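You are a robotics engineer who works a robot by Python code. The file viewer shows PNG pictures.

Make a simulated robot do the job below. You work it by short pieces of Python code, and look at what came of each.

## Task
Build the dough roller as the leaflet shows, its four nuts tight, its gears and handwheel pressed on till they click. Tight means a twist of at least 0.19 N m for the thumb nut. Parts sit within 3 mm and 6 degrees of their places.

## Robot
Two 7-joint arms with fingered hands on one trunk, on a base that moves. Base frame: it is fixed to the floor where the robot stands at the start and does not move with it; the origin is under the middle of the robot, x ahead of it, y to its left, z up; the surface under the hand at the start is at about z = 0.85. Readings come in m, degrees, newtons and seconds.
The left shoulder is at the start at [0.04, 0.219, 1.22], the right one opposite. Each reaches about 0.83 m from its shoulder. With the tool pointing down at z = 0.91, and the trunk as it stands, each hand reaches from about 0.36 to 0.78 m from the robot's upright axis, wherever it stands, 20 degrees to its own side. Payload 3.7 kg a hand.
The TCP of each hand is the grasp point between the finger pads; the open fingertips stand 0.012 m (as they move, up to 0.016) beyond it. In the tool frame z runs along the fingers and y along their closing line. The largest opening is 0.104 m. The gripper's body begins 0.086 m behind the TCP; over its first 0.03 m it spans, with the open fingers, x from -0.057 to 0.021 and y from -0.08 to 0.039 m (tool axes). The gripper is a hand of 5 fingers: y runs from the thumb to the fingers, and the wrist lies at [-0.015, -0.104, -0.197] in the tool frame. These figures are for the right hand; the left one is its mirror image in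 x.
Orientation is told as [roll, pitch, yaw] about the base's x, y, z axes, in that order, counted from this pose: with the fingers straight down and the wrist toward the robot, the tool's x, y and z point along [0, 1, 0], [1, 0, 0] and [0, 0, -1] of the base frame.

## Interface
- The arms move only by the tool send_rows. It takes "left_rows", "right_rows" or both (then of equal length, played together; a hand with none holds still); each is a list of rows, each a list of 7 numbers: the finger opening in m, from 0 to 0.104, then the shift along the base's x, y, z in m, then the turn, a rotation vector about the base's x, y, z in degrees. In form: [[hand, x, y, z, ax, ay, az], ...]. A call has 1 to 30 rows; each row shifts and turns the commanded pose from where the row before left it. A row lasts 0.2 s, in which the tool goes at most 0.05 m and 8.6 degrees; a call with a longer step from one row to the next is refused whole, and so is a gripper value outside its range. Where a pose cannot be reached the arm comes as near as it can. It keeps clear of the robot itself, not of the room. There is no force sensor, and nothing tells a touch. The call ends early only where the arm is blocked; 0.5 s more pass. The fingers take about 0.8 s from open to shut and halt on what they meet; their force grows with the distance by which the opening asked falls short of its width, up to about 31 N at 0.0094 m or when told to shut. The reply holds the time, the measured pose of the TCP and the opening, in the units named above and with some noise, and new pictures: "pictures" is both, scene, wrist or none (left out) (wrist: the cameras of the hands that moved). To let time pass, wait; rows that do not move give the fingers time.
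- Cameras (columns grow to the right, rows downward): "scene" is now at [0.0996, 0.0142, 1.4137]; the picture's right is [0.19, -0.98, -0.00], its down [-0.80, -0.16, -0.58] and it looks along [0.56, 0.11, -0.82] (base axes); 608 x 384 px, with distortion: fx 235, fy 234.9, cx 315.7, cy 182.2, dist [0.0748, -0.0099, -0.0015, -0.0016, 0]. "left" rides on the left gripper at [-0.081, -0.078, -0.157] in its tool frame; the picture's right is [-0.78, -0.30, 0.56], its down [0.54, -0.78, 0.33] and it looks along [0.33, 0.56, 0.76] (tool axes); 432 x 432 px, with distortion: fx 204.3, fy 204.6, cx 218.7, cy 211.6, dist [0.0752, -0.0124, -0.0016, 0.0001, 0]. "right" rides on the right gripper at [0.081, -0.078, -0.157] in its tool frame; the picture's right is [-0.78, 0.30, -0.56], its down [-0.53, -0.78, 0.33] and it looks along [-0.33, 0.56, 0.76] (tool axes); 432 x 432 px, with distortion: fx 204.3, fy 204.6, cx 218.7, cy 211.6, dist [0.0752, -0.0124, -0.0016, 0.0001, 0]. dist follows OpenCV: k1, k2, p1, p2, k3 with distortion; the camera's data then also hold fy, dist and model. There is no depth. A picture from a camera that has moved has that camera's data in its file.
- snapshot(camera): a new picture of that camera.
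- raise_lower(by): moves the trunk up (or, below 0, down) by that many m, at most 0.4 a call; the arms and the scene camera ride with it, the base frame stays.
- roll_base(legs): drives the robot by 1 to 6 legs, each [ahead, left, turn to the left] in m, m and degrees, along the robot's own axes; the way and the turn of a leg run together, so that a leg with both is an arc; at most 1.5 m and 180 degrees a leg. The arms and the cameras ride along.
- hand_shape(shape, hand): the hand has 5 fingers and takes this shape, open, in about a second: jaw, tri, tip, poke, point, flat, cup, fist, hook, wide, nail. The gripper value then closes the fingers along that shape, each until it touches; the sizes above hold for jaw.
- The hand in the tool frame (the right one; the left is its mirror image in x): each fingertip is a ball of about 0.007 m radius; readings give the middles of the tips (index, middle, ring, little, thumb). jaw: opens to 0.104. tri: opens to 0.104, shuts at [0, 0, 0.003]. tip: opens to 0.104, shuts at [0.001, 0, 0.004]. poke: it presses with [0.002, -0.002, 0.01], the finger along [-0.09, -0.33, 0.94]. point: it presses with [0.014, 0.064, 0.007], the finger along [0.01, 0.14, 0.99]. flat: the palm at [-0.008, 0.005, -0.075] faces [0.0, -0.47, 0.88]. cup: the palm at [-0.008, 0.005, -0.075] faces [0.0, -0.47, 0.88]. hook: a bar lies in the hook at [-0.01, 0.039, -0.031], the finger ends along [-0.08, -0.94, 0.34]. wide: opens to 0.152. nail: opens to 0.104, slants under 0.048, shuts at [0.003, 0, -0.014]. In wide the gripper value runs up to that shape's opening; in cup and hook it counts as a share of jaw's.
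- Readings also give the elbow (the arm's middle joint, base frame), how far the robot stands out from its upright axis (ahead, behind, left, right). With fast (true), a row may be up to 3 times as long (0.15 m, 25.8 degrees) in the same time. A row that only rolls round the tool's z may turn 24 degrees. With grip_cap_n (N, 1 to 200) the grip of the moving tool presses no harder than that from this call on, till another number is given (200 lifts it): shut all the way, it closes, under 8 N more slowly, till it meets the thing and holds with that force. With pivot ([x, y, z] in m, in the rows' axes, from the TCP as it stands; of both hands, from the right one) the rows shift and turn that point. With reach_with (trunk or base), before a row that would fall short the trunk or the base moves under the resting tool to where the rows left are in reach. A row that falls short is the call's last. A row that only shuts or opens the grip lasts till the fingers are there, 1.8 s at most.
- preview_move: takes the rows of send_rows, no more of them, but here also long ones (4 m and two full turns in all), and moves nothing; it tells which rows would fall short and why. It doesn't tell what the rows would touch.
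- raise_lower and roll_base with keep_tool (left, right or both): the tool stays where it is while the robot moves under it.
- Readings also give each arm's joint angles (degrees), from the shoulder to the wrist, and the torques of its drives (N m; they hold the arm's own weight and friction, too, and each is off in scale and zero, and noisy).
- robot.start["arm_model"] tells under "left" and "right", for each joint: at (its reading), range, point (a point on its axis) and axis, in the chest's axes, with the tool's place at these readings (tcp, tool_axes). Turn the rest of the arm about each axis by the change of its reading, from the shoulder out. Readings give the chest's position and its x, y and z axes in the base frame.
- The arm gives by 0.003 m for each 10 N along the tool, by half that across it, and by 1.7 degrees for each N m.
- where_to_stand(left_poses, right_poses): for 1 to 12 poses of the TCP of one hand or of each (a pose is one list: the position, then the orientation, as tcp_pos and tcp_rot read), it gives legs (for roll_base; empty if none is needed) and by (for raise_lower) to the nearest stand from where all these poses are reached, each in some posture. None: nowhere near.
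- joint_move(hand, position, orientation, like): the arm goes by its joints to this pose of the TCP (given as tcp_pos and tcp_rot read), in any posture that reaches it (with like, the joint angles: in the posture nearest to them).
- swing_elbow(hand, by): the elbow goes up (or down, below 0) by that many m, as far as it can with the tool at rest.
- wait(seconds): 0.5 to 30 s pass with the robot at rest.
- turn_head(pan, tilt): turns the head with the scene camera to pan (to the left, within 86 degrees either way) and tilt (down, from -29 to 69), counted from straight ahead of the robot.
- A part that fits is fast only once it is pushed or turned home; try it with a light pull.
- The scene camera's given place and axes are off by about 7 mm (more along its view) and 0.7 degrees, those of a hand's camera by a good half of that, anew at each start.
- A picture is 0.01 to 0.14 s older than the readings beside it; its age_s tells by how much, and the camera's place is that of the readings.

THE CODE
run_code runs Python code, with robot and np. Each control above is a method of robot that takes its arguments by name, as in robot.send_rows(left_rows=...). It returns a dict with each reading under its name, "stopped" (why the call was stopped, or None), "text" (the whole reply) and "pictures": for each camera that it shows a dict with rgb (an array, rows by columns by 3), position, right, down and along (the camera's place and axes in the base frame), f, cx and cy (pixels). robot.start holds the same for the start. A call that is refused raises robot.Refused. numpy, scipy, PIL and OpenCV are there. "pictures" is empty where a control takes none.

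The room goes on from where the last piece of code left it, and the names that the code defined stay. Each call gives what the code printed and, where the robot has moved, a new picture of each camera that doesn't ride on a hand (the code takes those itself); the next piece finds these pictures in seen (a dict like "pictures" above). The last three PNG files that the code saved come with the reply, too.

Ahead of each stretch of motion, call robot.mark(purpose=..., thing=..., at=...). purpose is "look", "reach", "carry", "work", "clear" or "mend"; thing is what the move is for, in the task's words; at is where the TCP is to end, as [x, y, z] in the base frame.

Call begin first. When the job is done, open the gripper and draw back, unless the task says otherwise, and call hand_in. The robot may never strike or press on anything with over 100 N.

Request:
begin()

```text
The code runs in /workdir/runs/start0.
t: 0.0
left_tcp_pos: [0.5273, 0.1375, 1.1369]
left_tcp_rot: [0.0, 0.2, 0.0]
left_finger_gap: 0.1035
left_shape: jaw
left_fingertips: [[-0.0051, 0.0577, 0.003], [0.0107, 0.0592, 0.0038], [0.0279, 0.0603, 0.0008], [0.0431, 0.0567, -0.0193], [0.0001, -0.0599, 0.002]]
left_joint angles: [80.4, 33.7, -54.9, 105.6, 54.5, -103.0, 55.7]
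left_joint torques: [13.49, -0.21, 3.59, 0.09, -0.91, 0.19, 0.23]
left_elbow: [0.3138, 0.38, 1.1879]
right_tcp_pos: [0.4675, -0.27, 1.1054]
right_tcp_rot: [-0.1, 0.1, 0.0]
right_finger_gap: 0.1035
right_shape: jaw
right_fingertips: [[0.0064, 0.0581, 0.0029], [-0.0115, 0.059, 0.0045], [-0.0284, 0.0591, 0.0], [-0.043, 0.0567, -0.0192], [-0.0008, -0.0593, 0.0017]]
right_joint angles: [49.1, 39.7, -14.2, 120.7, 46.5, -115.2, 32.7]
right_joint torques: [10.89, 3.41, 3.51, 2.44, -0.36, 0.74, 0.16]
right_elbow: [0.2413, -0.4177, 1.0715]
trunk travel left (down, up): [-0.457, 0.014]
robot x, y, heading: [-0.0015, 0.0018, -0.2]
stands out: [0.602, 0.3, 0.456, 0.496]
chest position: [0.0038, 0.0003, 1.2205]
chest axes: [[1.0, 0.0, -0.0027], [0.0, 1.0, 0.0004], [0.0027, -0.0004, 1.0]]
head pan, tilt: [11.1, 54.7]
at 0 s; pictures: scene
```

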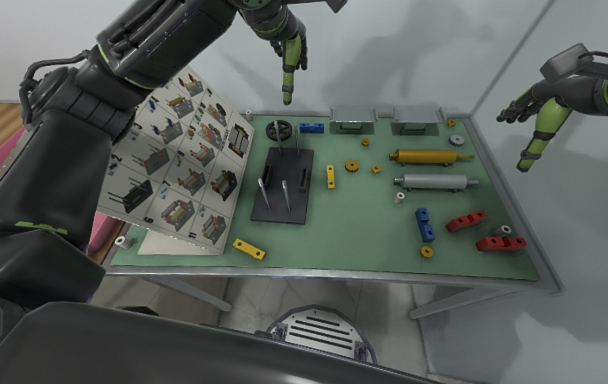

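```python
import numpy as np, cv2, os
from PIL import Image
print(robot.start.keys())
print(robot.start['arm_model'])
print(os.getcwd())
def save(p,name,s=2,crop=None):
    im=p['rgb'] if isinstance(p,dict) else p
    if crop is not None:
        x0,y0,x1,y1=crop; im=im[y0:y1,x0:x1]
    im=cv2.resize(np.ascontiguousarray(im),None,fx=s,fy=s,interpolation=cv2.INTER_CUBIC)
    Image.fromarray(im).save(name)
r=robot.snapshot(camera='scene'); print(r.keys()); ps=r['pictures']['scene']; print({k:v for k,v in ps.items() if k!='rgb'})
pl=robot.snapshot(camera='left')['pictures']['left']; pr=robot.snapshot(camera='right')['pictures']['right']
save(ps,'s.png',3); save(pl,'l.png',2); save(pr,'r.png',2)
```

```text
dict_keys(['stopped', 'text', 't', 'left_tcp_pos', 'left_tcp_rot', 'left_finger_gap', 'left_shape', 'left_fingertips', 'left_joint angles', 'left_joint torques', 'left_elbow', 'right_tcp_pos', 'right_tcp_rot', 'right_finger_gap', 'right_shape', 'right_fingertips', 'right_joint angles', 'right_joint torques', 'right_elbow', 'trunk travel left (down, up)', 'robot x, y, heading', 'stands out', 'chest position', 'chest axes', 'head pan, tilt', 'pictures', 'arm_model'])
{'left': {'at': [80.43, 33.68, -54.88, 105.6, 54.51, -103.01, 55.67], 'range': [[-66.0, 170.0], [-23.0, 147.0], [-147.0, 147.0], [2.0, 144.0], [-164.0, 164.0], [-115.0, 115.0], [-172.0, 172.0]], 'point': [[0.0367, 0.1512, 0.0006], [0.0367, 0.2197, 0.0006], [0.1148, 0.2725, -0.0124], [0.3079, 0.382, -0.0328], [0.3548, 0.3136, 0.0152], [0.4148, 0.1535, 0.1172], [0.448, 0.1534, 0.0734]], 'axis': [[0.0, -1.0, 0.0004], [0.1636, 0.0004, 0.9865], [-0.8209, -0.5545, 0.1364], [0.181, -0.4791, -0.8589], [-0.301, 0.8044, -0.5122], [-0.6573, -0.5641, -0.4997], [-0.6054, 0.0003, 0.796]], 'slides': [False, False, False, False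, False, False, False], 'tcp': [0.5201, 0.1384, -0.0796], 'tool_axes': [[0.0, 1.0, -0.0004], [1.0, 0.0, 0.0044], [0.0044, -0.0004, -1.0]]}, 'right': {'at': [49.1, 39.72, -14.17, 120.67, 46.55, -115.21, 32.67], 'range': [[-66.0, 170.0], [-23.0, 147.0], [-147.0, 147.0], [2.0, 144.0], [-164.0, 164.0], [-115.0, 115.0], [-172.0, 172.0]], 'point': [[0.0367, -0.1501, 0.0008], [0.0367, -0.2186, 0.0008], [0.0921, -0.2794, -0.047], [0.2366, -0.4176, -0.1457], [0.287, -0.3809, -0.073], [0.3564, -0.2837, 0.0863], [0.3897, -0.2837, 0.0425]], 'axis': [[0.0, -1.0, 0.0004], [-0.6527, -0.0003, -0.7577], [0.5828, -0.6392, -0.5018], [-0.3096, -0.7455, 0.5902], [0.349, 0.4883, 0.7999], [0.4292, -0.842, 0.3268], [0.6051, -0.0005, -0.7962]], 'slides': [False, False, False, False, False, False, False], 'tcp': [0.4617, -0.2688, -0.1105], 'tool_axes': [[0.0006, 1.0, -0.0002], [1.0, -0.0006, 0.0041], [0.0041, -0.0002, -1.0]]}}
/workdir/runs/start0
dict_keys(['stopped', 'text', 'taken', 'pictures'])
{'position': array([0.0996, 0.0142, 1.4137]), 'right': array([ 0.1923, -0.9813, -0.001 ]), 'down': array([-0.8028, -0.1568, -0.5753]), 'along': array([ 0.5644,  0.1114, -0.818 ]), 'f': 235.0, 'cx': 315.7, 'cy': 182.2, 'fy': 234.9, 'dist': array([ 0.0748, -0.0099, -0.0015, -0.0016,  0.    ]), 'model': 'radial', 'age_s': 0.073}
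at 0 s; pictures: s.png, l.png, r.png
```

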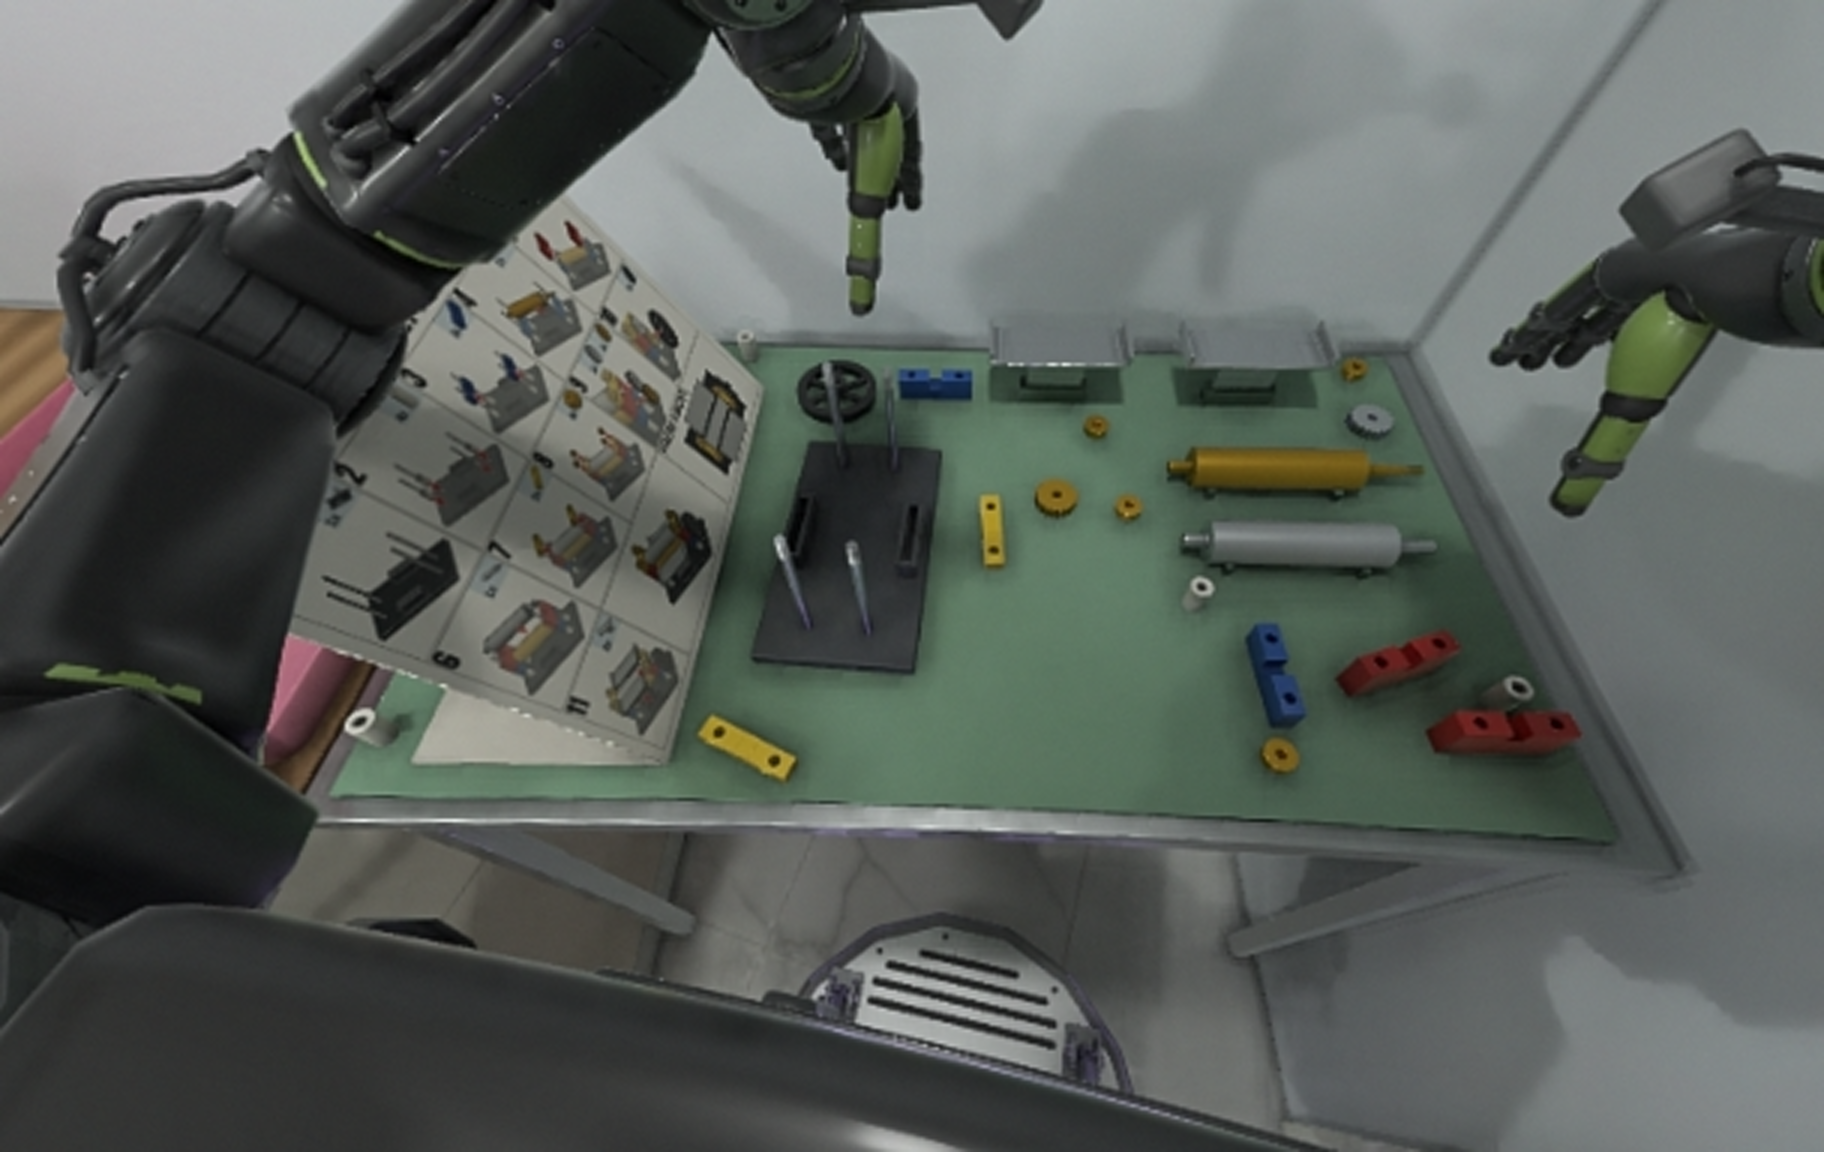

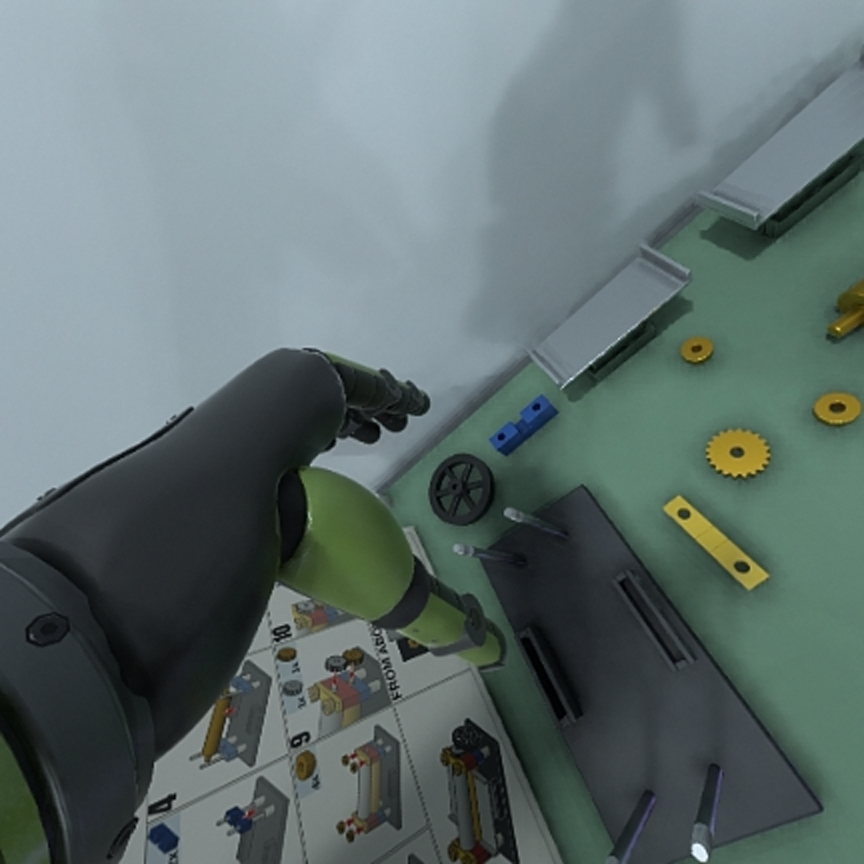

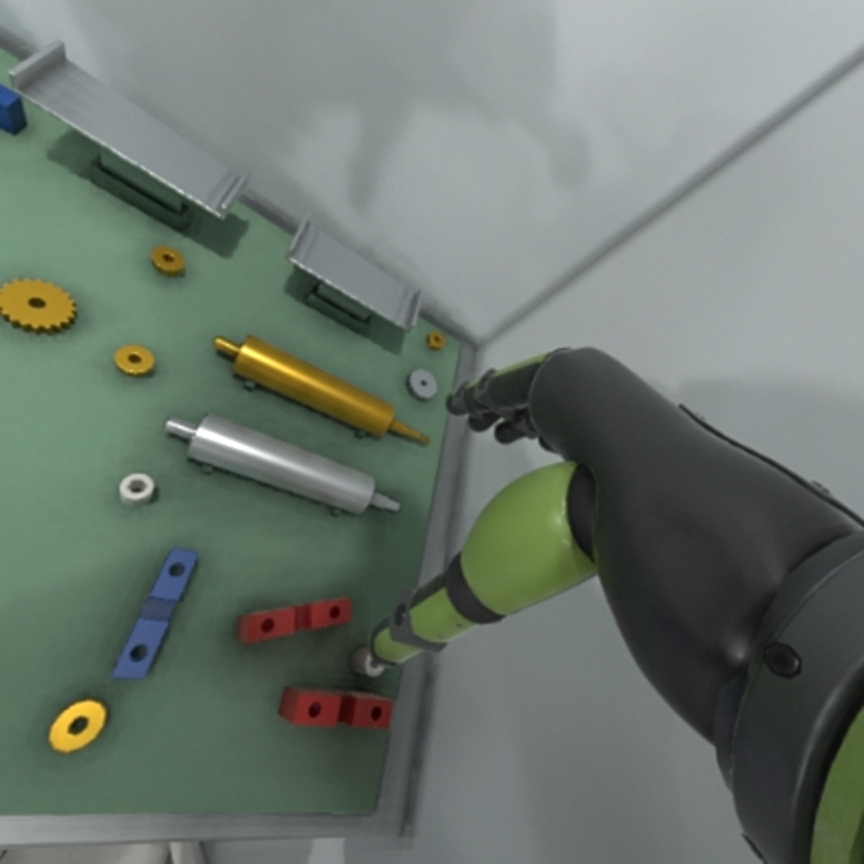

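```python
from scipy.spatial.transform import Rotation as Rot
def KD(p):
    return np.array([[p['f'],0,p['cx']],[0,p['fy'],p['cy']],[0,0,1.]]), np.array(p['dist'],float)
def CR(p):
    R=np.array([p['right'],p['down'],p['along']],float)
    U,S,Vt=np.linalg.svd(R); return U@Vt
def proj(p,X):
    X=np.atleast_2d(np.array(X,float)); c=(X-p['position'])@CR(p).T
    x=c[:,0]/c[:,2]; y=c[:,1]/c[:,2]; k1,k2,p1,p2,k3=p['dist']; r2=x*x+y*y
    g=1+k1*r2+k2*r2*r2+k3*r2**3
    u=p['f']*(x*g+2*p1*x*y+p2*(r2+2*x*x))+p['cx']; v=p['fy']*(y*g+p1*(r2+2*y*y)+2*p2*x*y)+p['cy']
    bad=(c[:,2]<=0.005)|(r2>5)
    u[bad]=-1e4; v[bad]=-1e4
    return np.stack([u,v],1)
def ray(p,uv):
    K,D=KD(p); uv=np.array(uv,float).reshape(-1,1,2)
    n=cv2.undistortPointsIter(uv,K,D,None,None,(cv2.TERM_CRITERIA_COUNT|cv2.TERM_CRITERIA_EPS,50,1e-9)).reshape(-1,2)
    d=np.c_[n,np.ones(len(n))]@CR(p); return d/np.linalg.norm(d,axis=1)[:,None]
def onz(p,uv,z):
    d=ray(p,uv); t=(z-p['position'][2])/d[:,2]; X=p['position']+d*t[:,None]; return X if len(X)>1 else X[0]
def tri(obs):
    A=np.zeros((3,3)); b=np.zeros(3)
    for p,uv in obs:
        d=ray(p,uv)[0]; M=np.eye(3)-np.outer(d,d); A+=M; b+=M@p['position']
    X=np.linalg.solve(A,b)
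    return X,[np.round(proj(p,X)[0]-uv,1) for p,uv in obs]
def rect(p,O,U,V,w,h,res):
    # picture of plane: pixel (i,j) -> O+U*i*res+V*j*res
    ii,jj=np.meshgrid(np.arange(int(w/res)),np.arange(int(h/res)))
    X=np.array(O)+ii.reshape(-1,1)*res*np.array(U)+jj.reshape(-1,1)*res*np.array(V)
    uv=proj(p,X).astype(np.float32).reshape(ii.shape+(2,))
    return cv2.remap(np.ascontiguousarray(p['rgb']),uv[...,0],uv[...,1],cv2.INTER_CUBIC)
def top(p,z,xr,yr,res=0.001,grid=0.05):
    im=rect(p,[xr[1],yr[1],z],[0,-1,0],[-1,0,0],yr[1]-yr[0],xr[1]-xr[0],res).copy()
    if grid:
        for x in np.arange(np.ceil(xr[0]/grid)*grid,xr[1],grid):
            j=int(round((xr[1]-x)/res)); cv2.putText(im,'%.3f'%x,(0,j-2),0,0.4,(255,255,0),1)
            for y in np.arange(np.ceil(yr[0]/grid)*grid,yr[1],grid):
                i=int(round((yr[1]-y)/res)); cv2.drawMarker(im,(i,j),(255,0,255),cv2.MARKER_CROSS,5,1)
        for y in np.arange(np.ceil(yr[0]/grid)*grid,yr[1],grid):
            i=int(round((yr[1]-y)/res)); cv2.putText(im,'%.3f'%y,(i-20,12),0,0.4,(255,255,0),1)
    return im
def avg(cam,n=4):
    L=[robot.snapshot(camera=cam)['pictures'][cam] for _ in range(n)]
    p=dict(L[-1]); p['rgb']=np.clip(np.mean([q['rgb'].astype(float) for q in L],0)+.5,0,255).astype(np.uint8)
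    for k in ('position','right','down','along'): p[k]=np.mean([q[k] for q in L],0)
    p['spread']=np.std([q['position'] for q in L],0)
    return p
S0=avg('scene',6); L0=avg('left',6); R0=avg('right',6)
print(S0['spread'],L0['spread'])
save(top(S0,0.85,(0.2,0.85),(-0.55,0.6),0.0007),'t.png',1)
save(S0,'s.png',7,(80,50,270,270))
```

```text
[1.38777878e-17 1.73472348e-18 2.22044605e-16] [5.55111512e-17 0.00000000e+00 0.00000000e+00]
at 0 s; pictures: t.png, s.png
```

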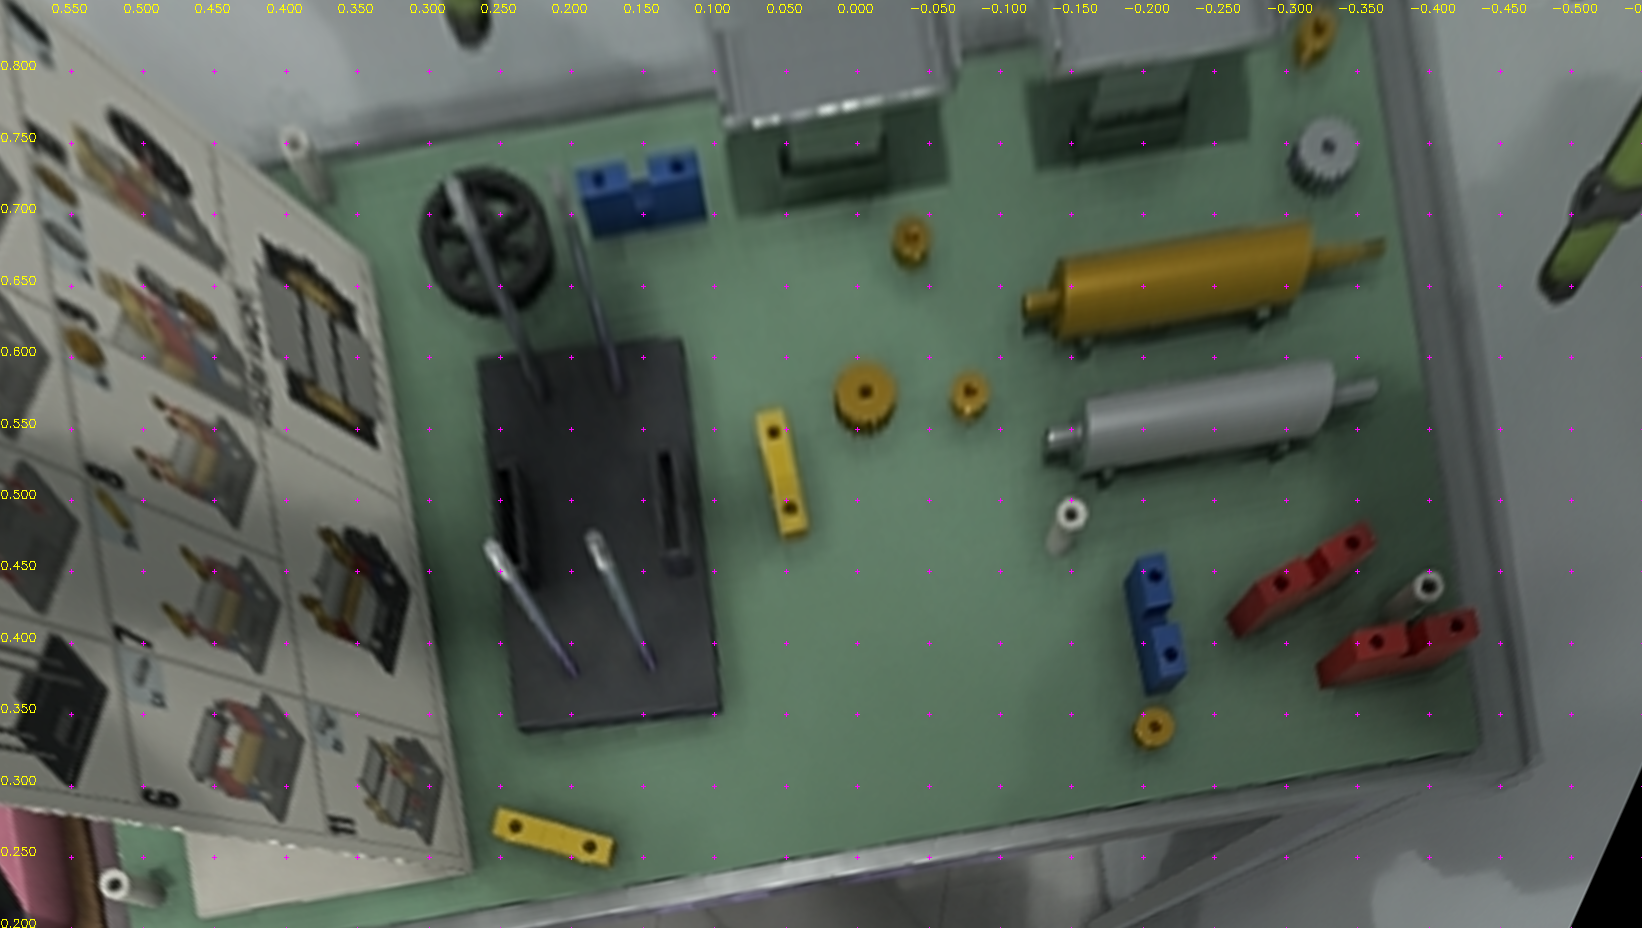

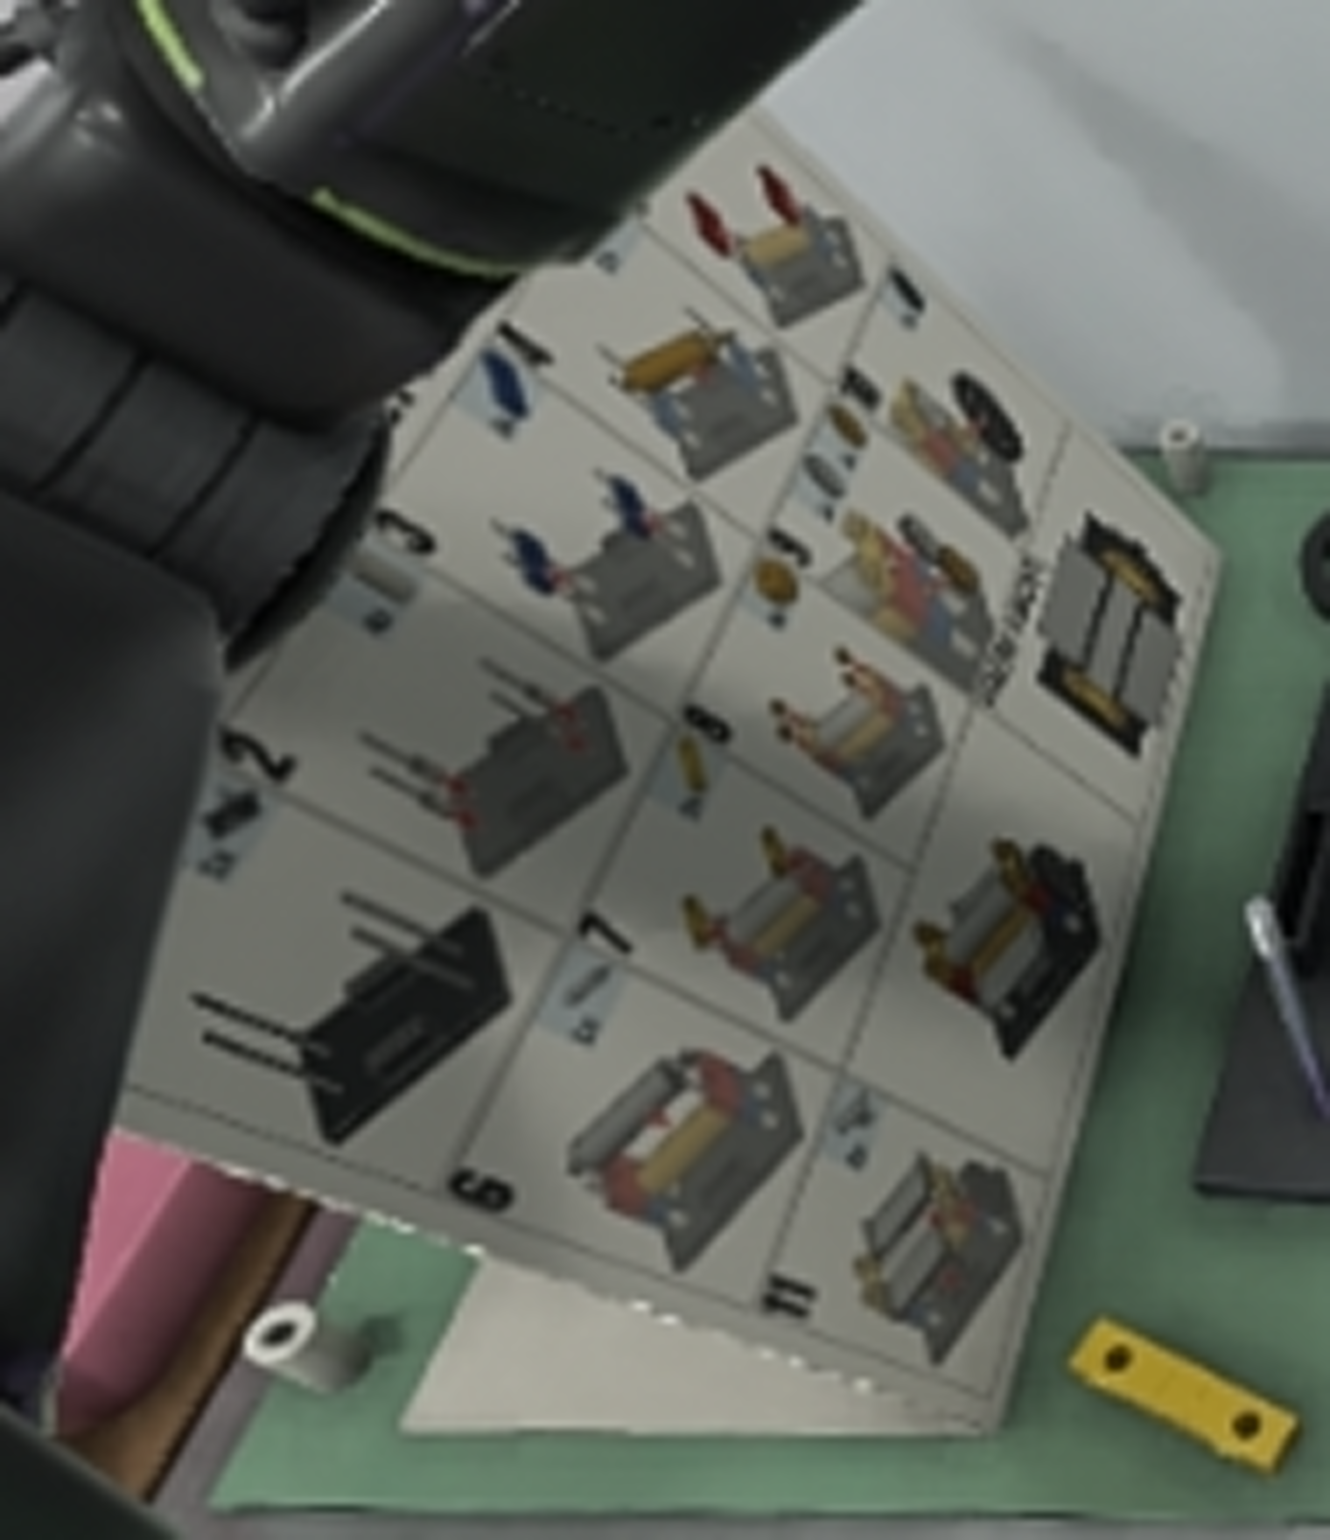

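```python
np.set_printoptions(precision=4,suppress=True,linewidth=160)
def px(x,y,s,o=(0,0)): return np.array([(x+.5)/s-.5+o[0],(y+.5)/s-.5+o[1]])
for a,b in [((790,550),(300,740)),((860,388),(282,632)),((525,347),(163,803)),((775,582),(305,765))]:
    print(tri([(S0,px(*a,7,(80,50))),(L0,px(*b,2))]))
print('table things')
print('gear',tri([(S0,px(1056,494,3)),(L0,px(737,452,2)),(R0,px(37,302,2))]))
print('nutA',tri([(S0,px(1128,504,3)),(L0,px(838,407,2)),(R0,px(134,359,2))]))
print('nutB',tri([(S0,px(1097,423,3)),(L0,px(697,348,2)),(R0,px(169,258,2))]))
print('spacer',tri([(S0,px(1202,586,3)),(R0,px(137,487,2))]))
print('yellow h1',tri([(S0,px(990,506,3)),(L0,px(683,513,2))]))
print('yellow h2',tri([(S0,px(993,549,3)),(L0,px(741,567,2))]))
print('blue h1',tri([(S0,px(1270,637,3)),(R0,px(177,569,2))]))
print('blue h2',tri([(S0,px(1288,698,3)),(R0,px(139,652,2))]))
print('stud nr',tri([(S0,px(852,545,3)),(L0,px(702,853,2))]))
print('stud fl',tri([(S0,px(828,365,3)),(L0,px(458,549,2))]))
print('stud fr',tri([(S0,px(888,368,3)),(L0,px(509,513,2))]))
save(L0,'l.png',5,(190,200,432,432)); save(R0,'r.png',5,(0,100,250,410))
save(L0,'l2.png',7,(60,270,290,432))
```

```text
(array([0.4739, 0.3896, 1.0139]), [array([0.3, 0.3]), array([-0.6,  0.1])])
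(array([0.5578, 0.4035, 1.0147]), [array([0.6, 0.7]), array([-1.2,  0.1])])
(array([0.4684, 0.4348, 1.0891]), [array([0.4, 0.5]), array([-1. ,  0.1])])
(array([0.4578, 0.3862, 1.0142]), [array([0.5, 0.4]), array([-0.9,  0.2])])
table things
gear (array([ 0.555 , -0.0073,  0.8706]), [array([0.8, 1.1]), array([-0.8, -0.6]), array([-1.6, -2. ])])
nutA (array([ 0.5519, -0.0774,  0.8745]), [array([1. , 1.3]), array([-0.8, -0.4]), array([-1.3, -2.3])])
nutB (array([ 0.6554, -0.0394,  0.8742]), [array([0.8, 1.3]), array([-0.7, -0.5]), array([-1. , -2.2])])
spacer (array([ 0.4616, -0.1416,  0.8882]), [array([1., 1.]), array([-0.9, -2.3])])
yellow h1 (array([0.5261, 0.0558, 0.8773]), [array([0.4, 0. ]), array([-0.6,  0.4])])
yellow h2 (array([0.4751, 0.045 , 0.879 ]), [array([0.3, 0. ]), array([-0.6,  0.3])])
blue h1 (array([ 0.4228, -0.196 ,  0.8873]), [array([1.3, 1. ]), array([-1.1, -2.3])])
blue h2 (array([ 0.3717, -0.2064,  0.8856]), [array([1.4, 0.9]), array([-1.2, -2.2])])
stud nr (array([0.3708, 0.1367, 1.0048]), [array([0.3, 0.1]), array([-0.6,  0.2])])
stud fl (array([0.5465, 0.2053, 1.0074]), [array([0.4, 0.2]), array([-0.7,  0.2])])
stud fr (array([0.5508, 0.1539, 1.0097]), [array([0.3, 0.1]), array([-0.6,  0.2])])
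at 0 s; pictures: l.png, r.png, l2.png
```

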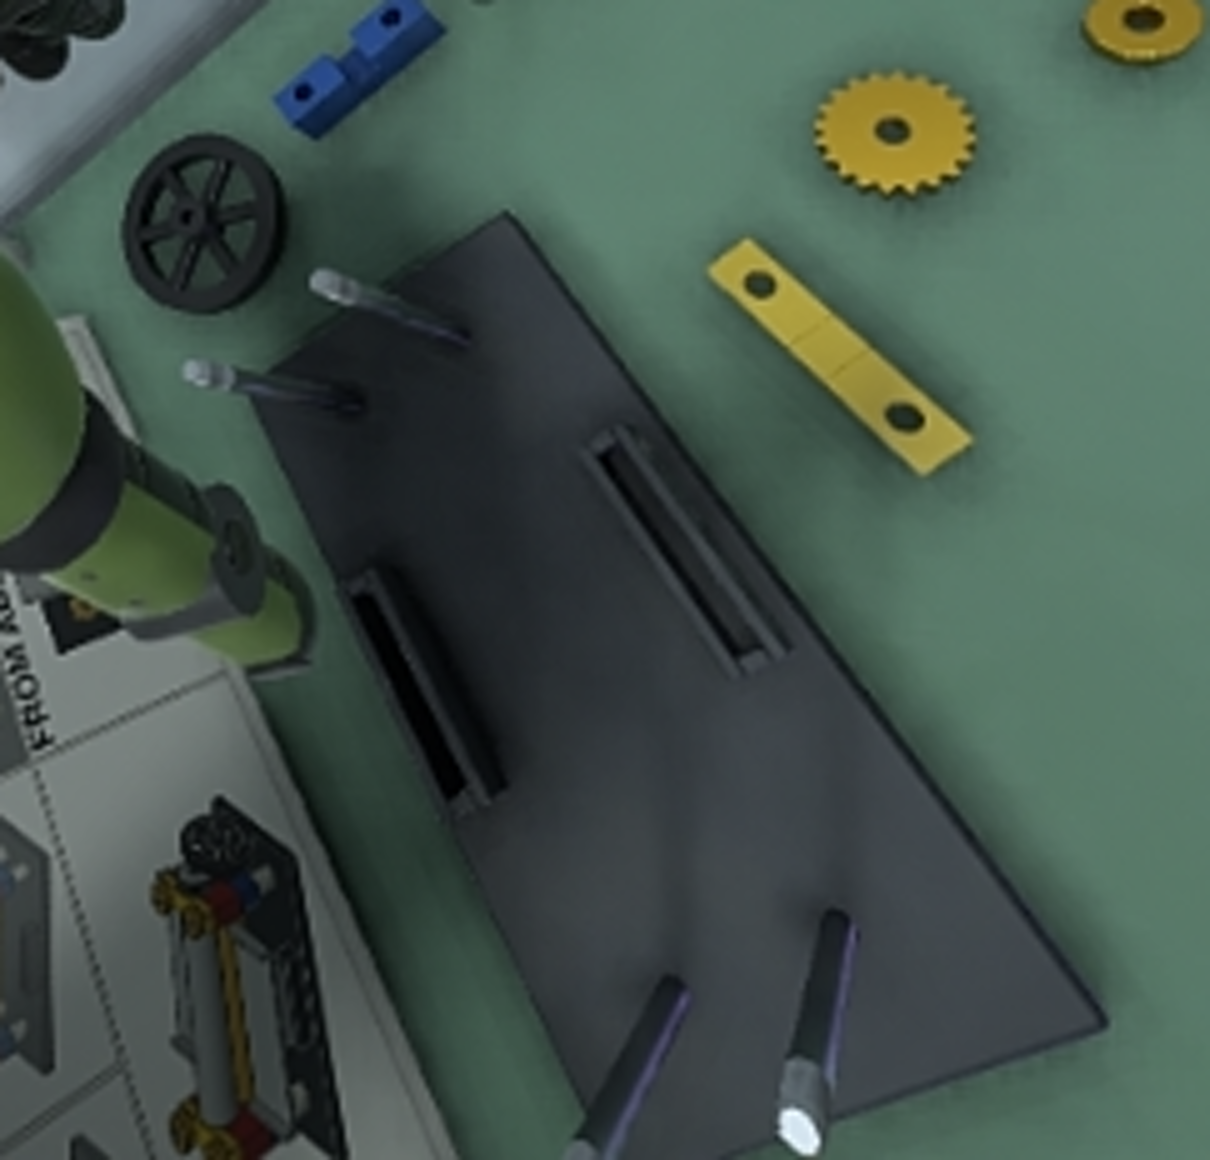

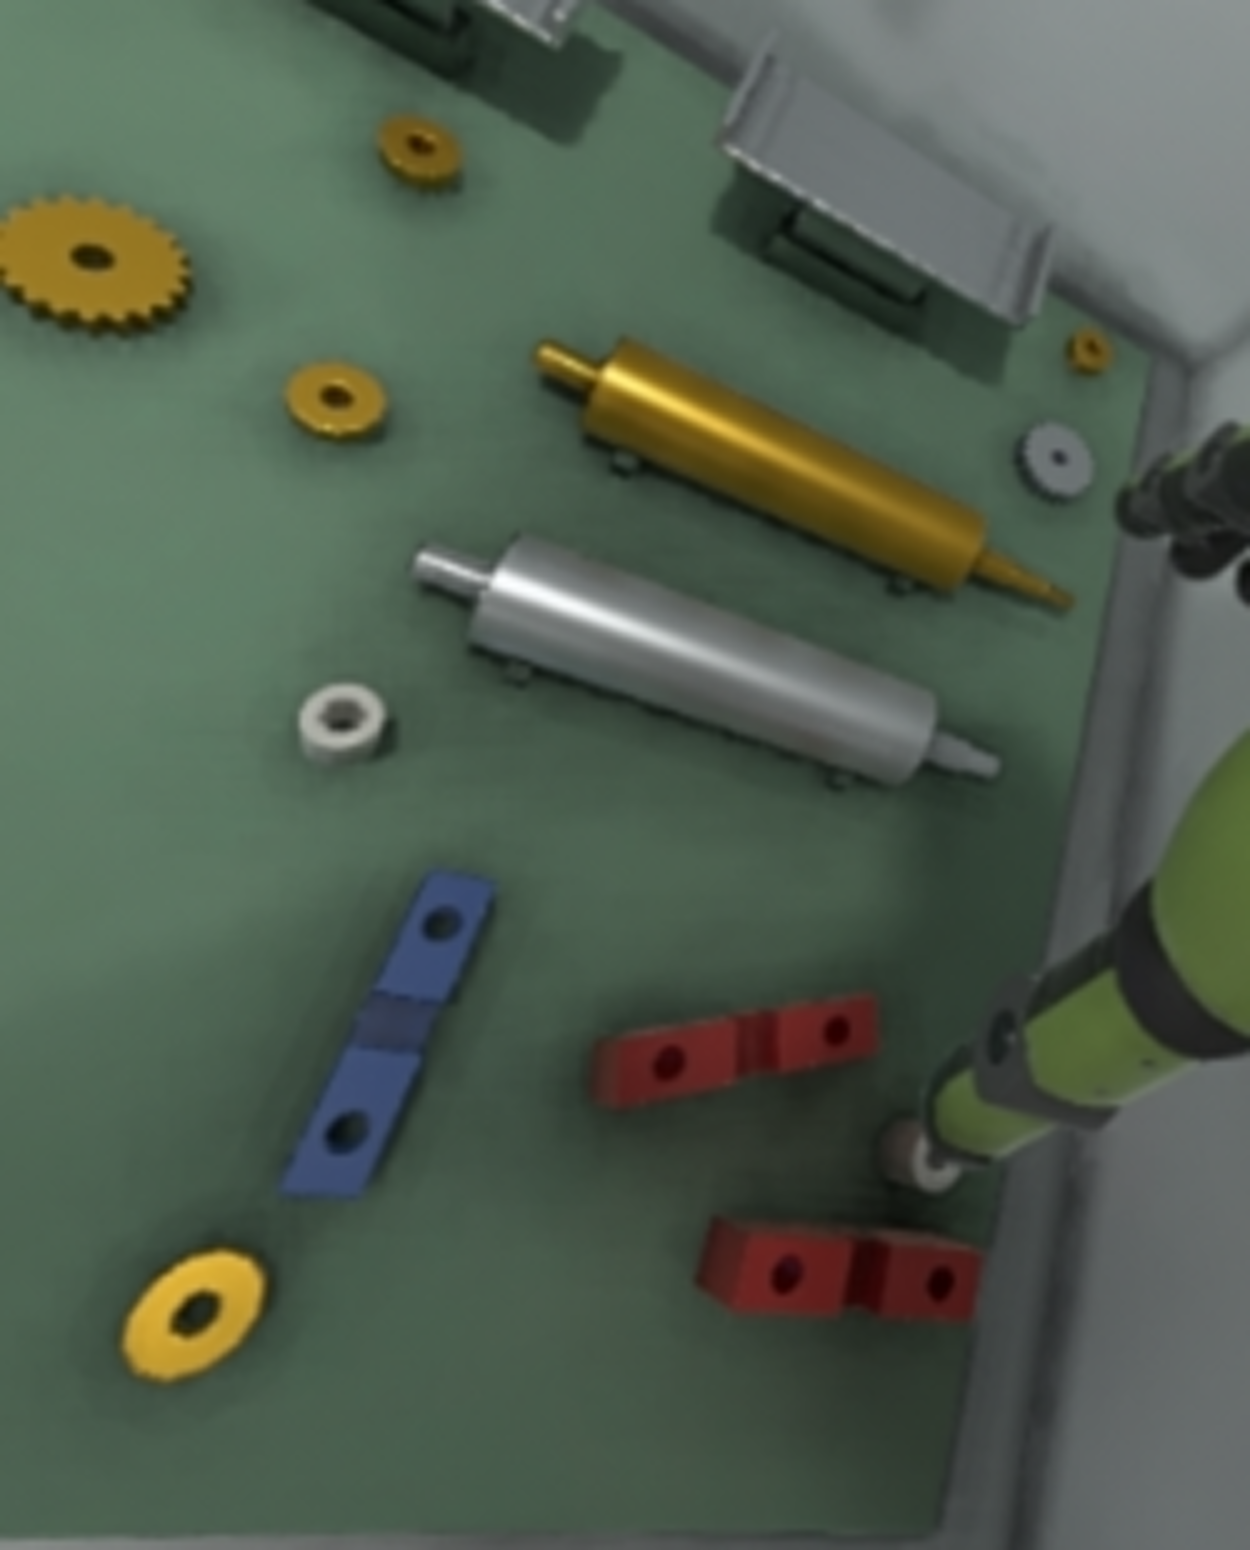

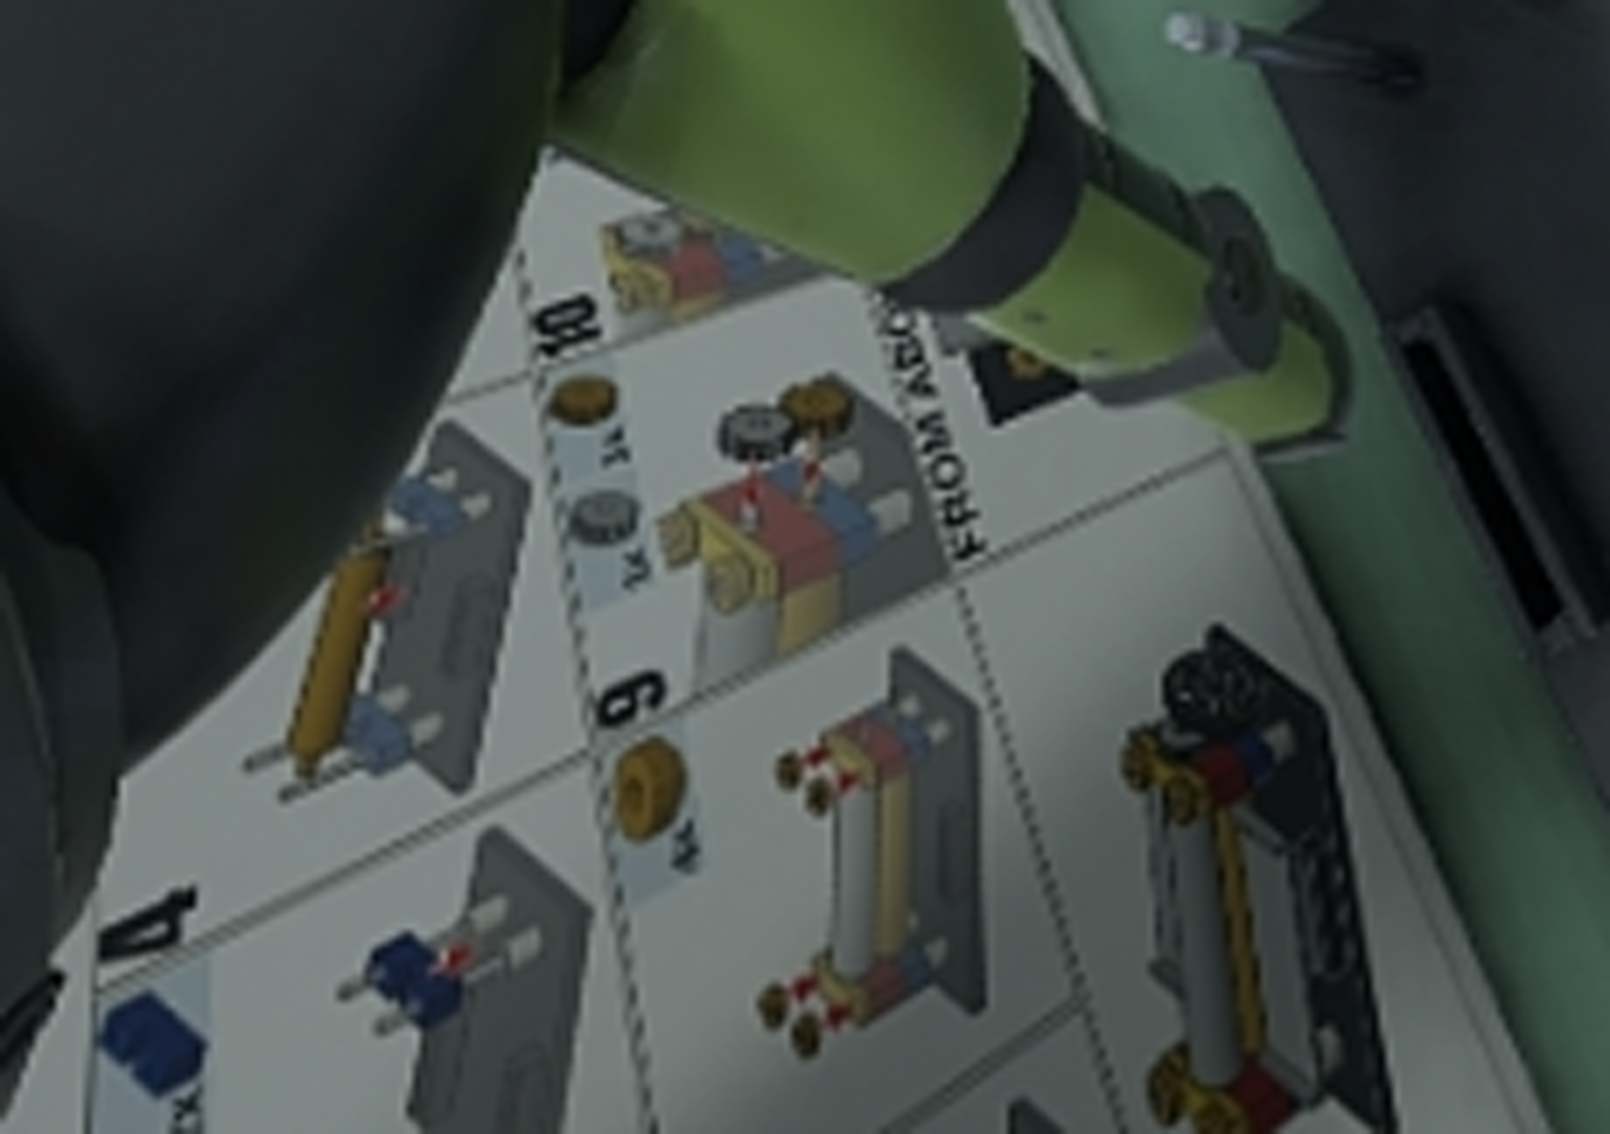

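```python
P=np.array([[0.4739,0.3896,1.0139],[0.5578,0.4035,1.0147],[0.4684,0.4348,1.0891],[0.4578,0.3862,1.0142]])
b0=onz(S0,px(1000,1432,7,(80,50)),0.858); b1=onz(S0,px(1222,550,7,(80,50)),0.858); print(b0,b1)
Q=np.vstack([P,b0,b1]); c=Q.mean(0); n=np.linalg.svd(Q-c)[2][2]; n*=np.sign(n[2]); print(n,(Q-c)@n)
LU=np.cross([0,0,1],n); LU/=np.linalg.norm(LU); LU*=np.sign(LU[0]); LV=np.cross(n,LU); LV*=np.sign(LV[2]); print(LU,LV)
LO=b0-((b0-c)@n)*n; LN=n
def leaf(p,res=0.0003,u=(-0.01,0.45),v=(-0.01,0.33)):
    return rect(p,LO+LU*u[0]+LV*v[1],LU,-LV,u[1]-u[0],v[1]-v[0],res)
def gam(im,g=0.7):
    im=im.astype(float)/255; im=im/np.percentile(im,99); return (np.clip(im,0,1)**g*255).astype(np.uint8)
save(gam(leaf(S0)),'s.png',1); save(gam(leaf(L0)),'l.png',1)
```

```text
[0.2385 0.2646 0.858 ] [0.6638 0.339  0.858 ]
[ 0.1494 -0.8659  0.4773] [ 0.001   0.0019 -0.0031  0.0017 -0.0003 -0.0012]
[ 0.9854  0.1701 -0.    ] [-0.0812  0.4704  0.8787]
at 0 s; pictures: s.png, l.png
```

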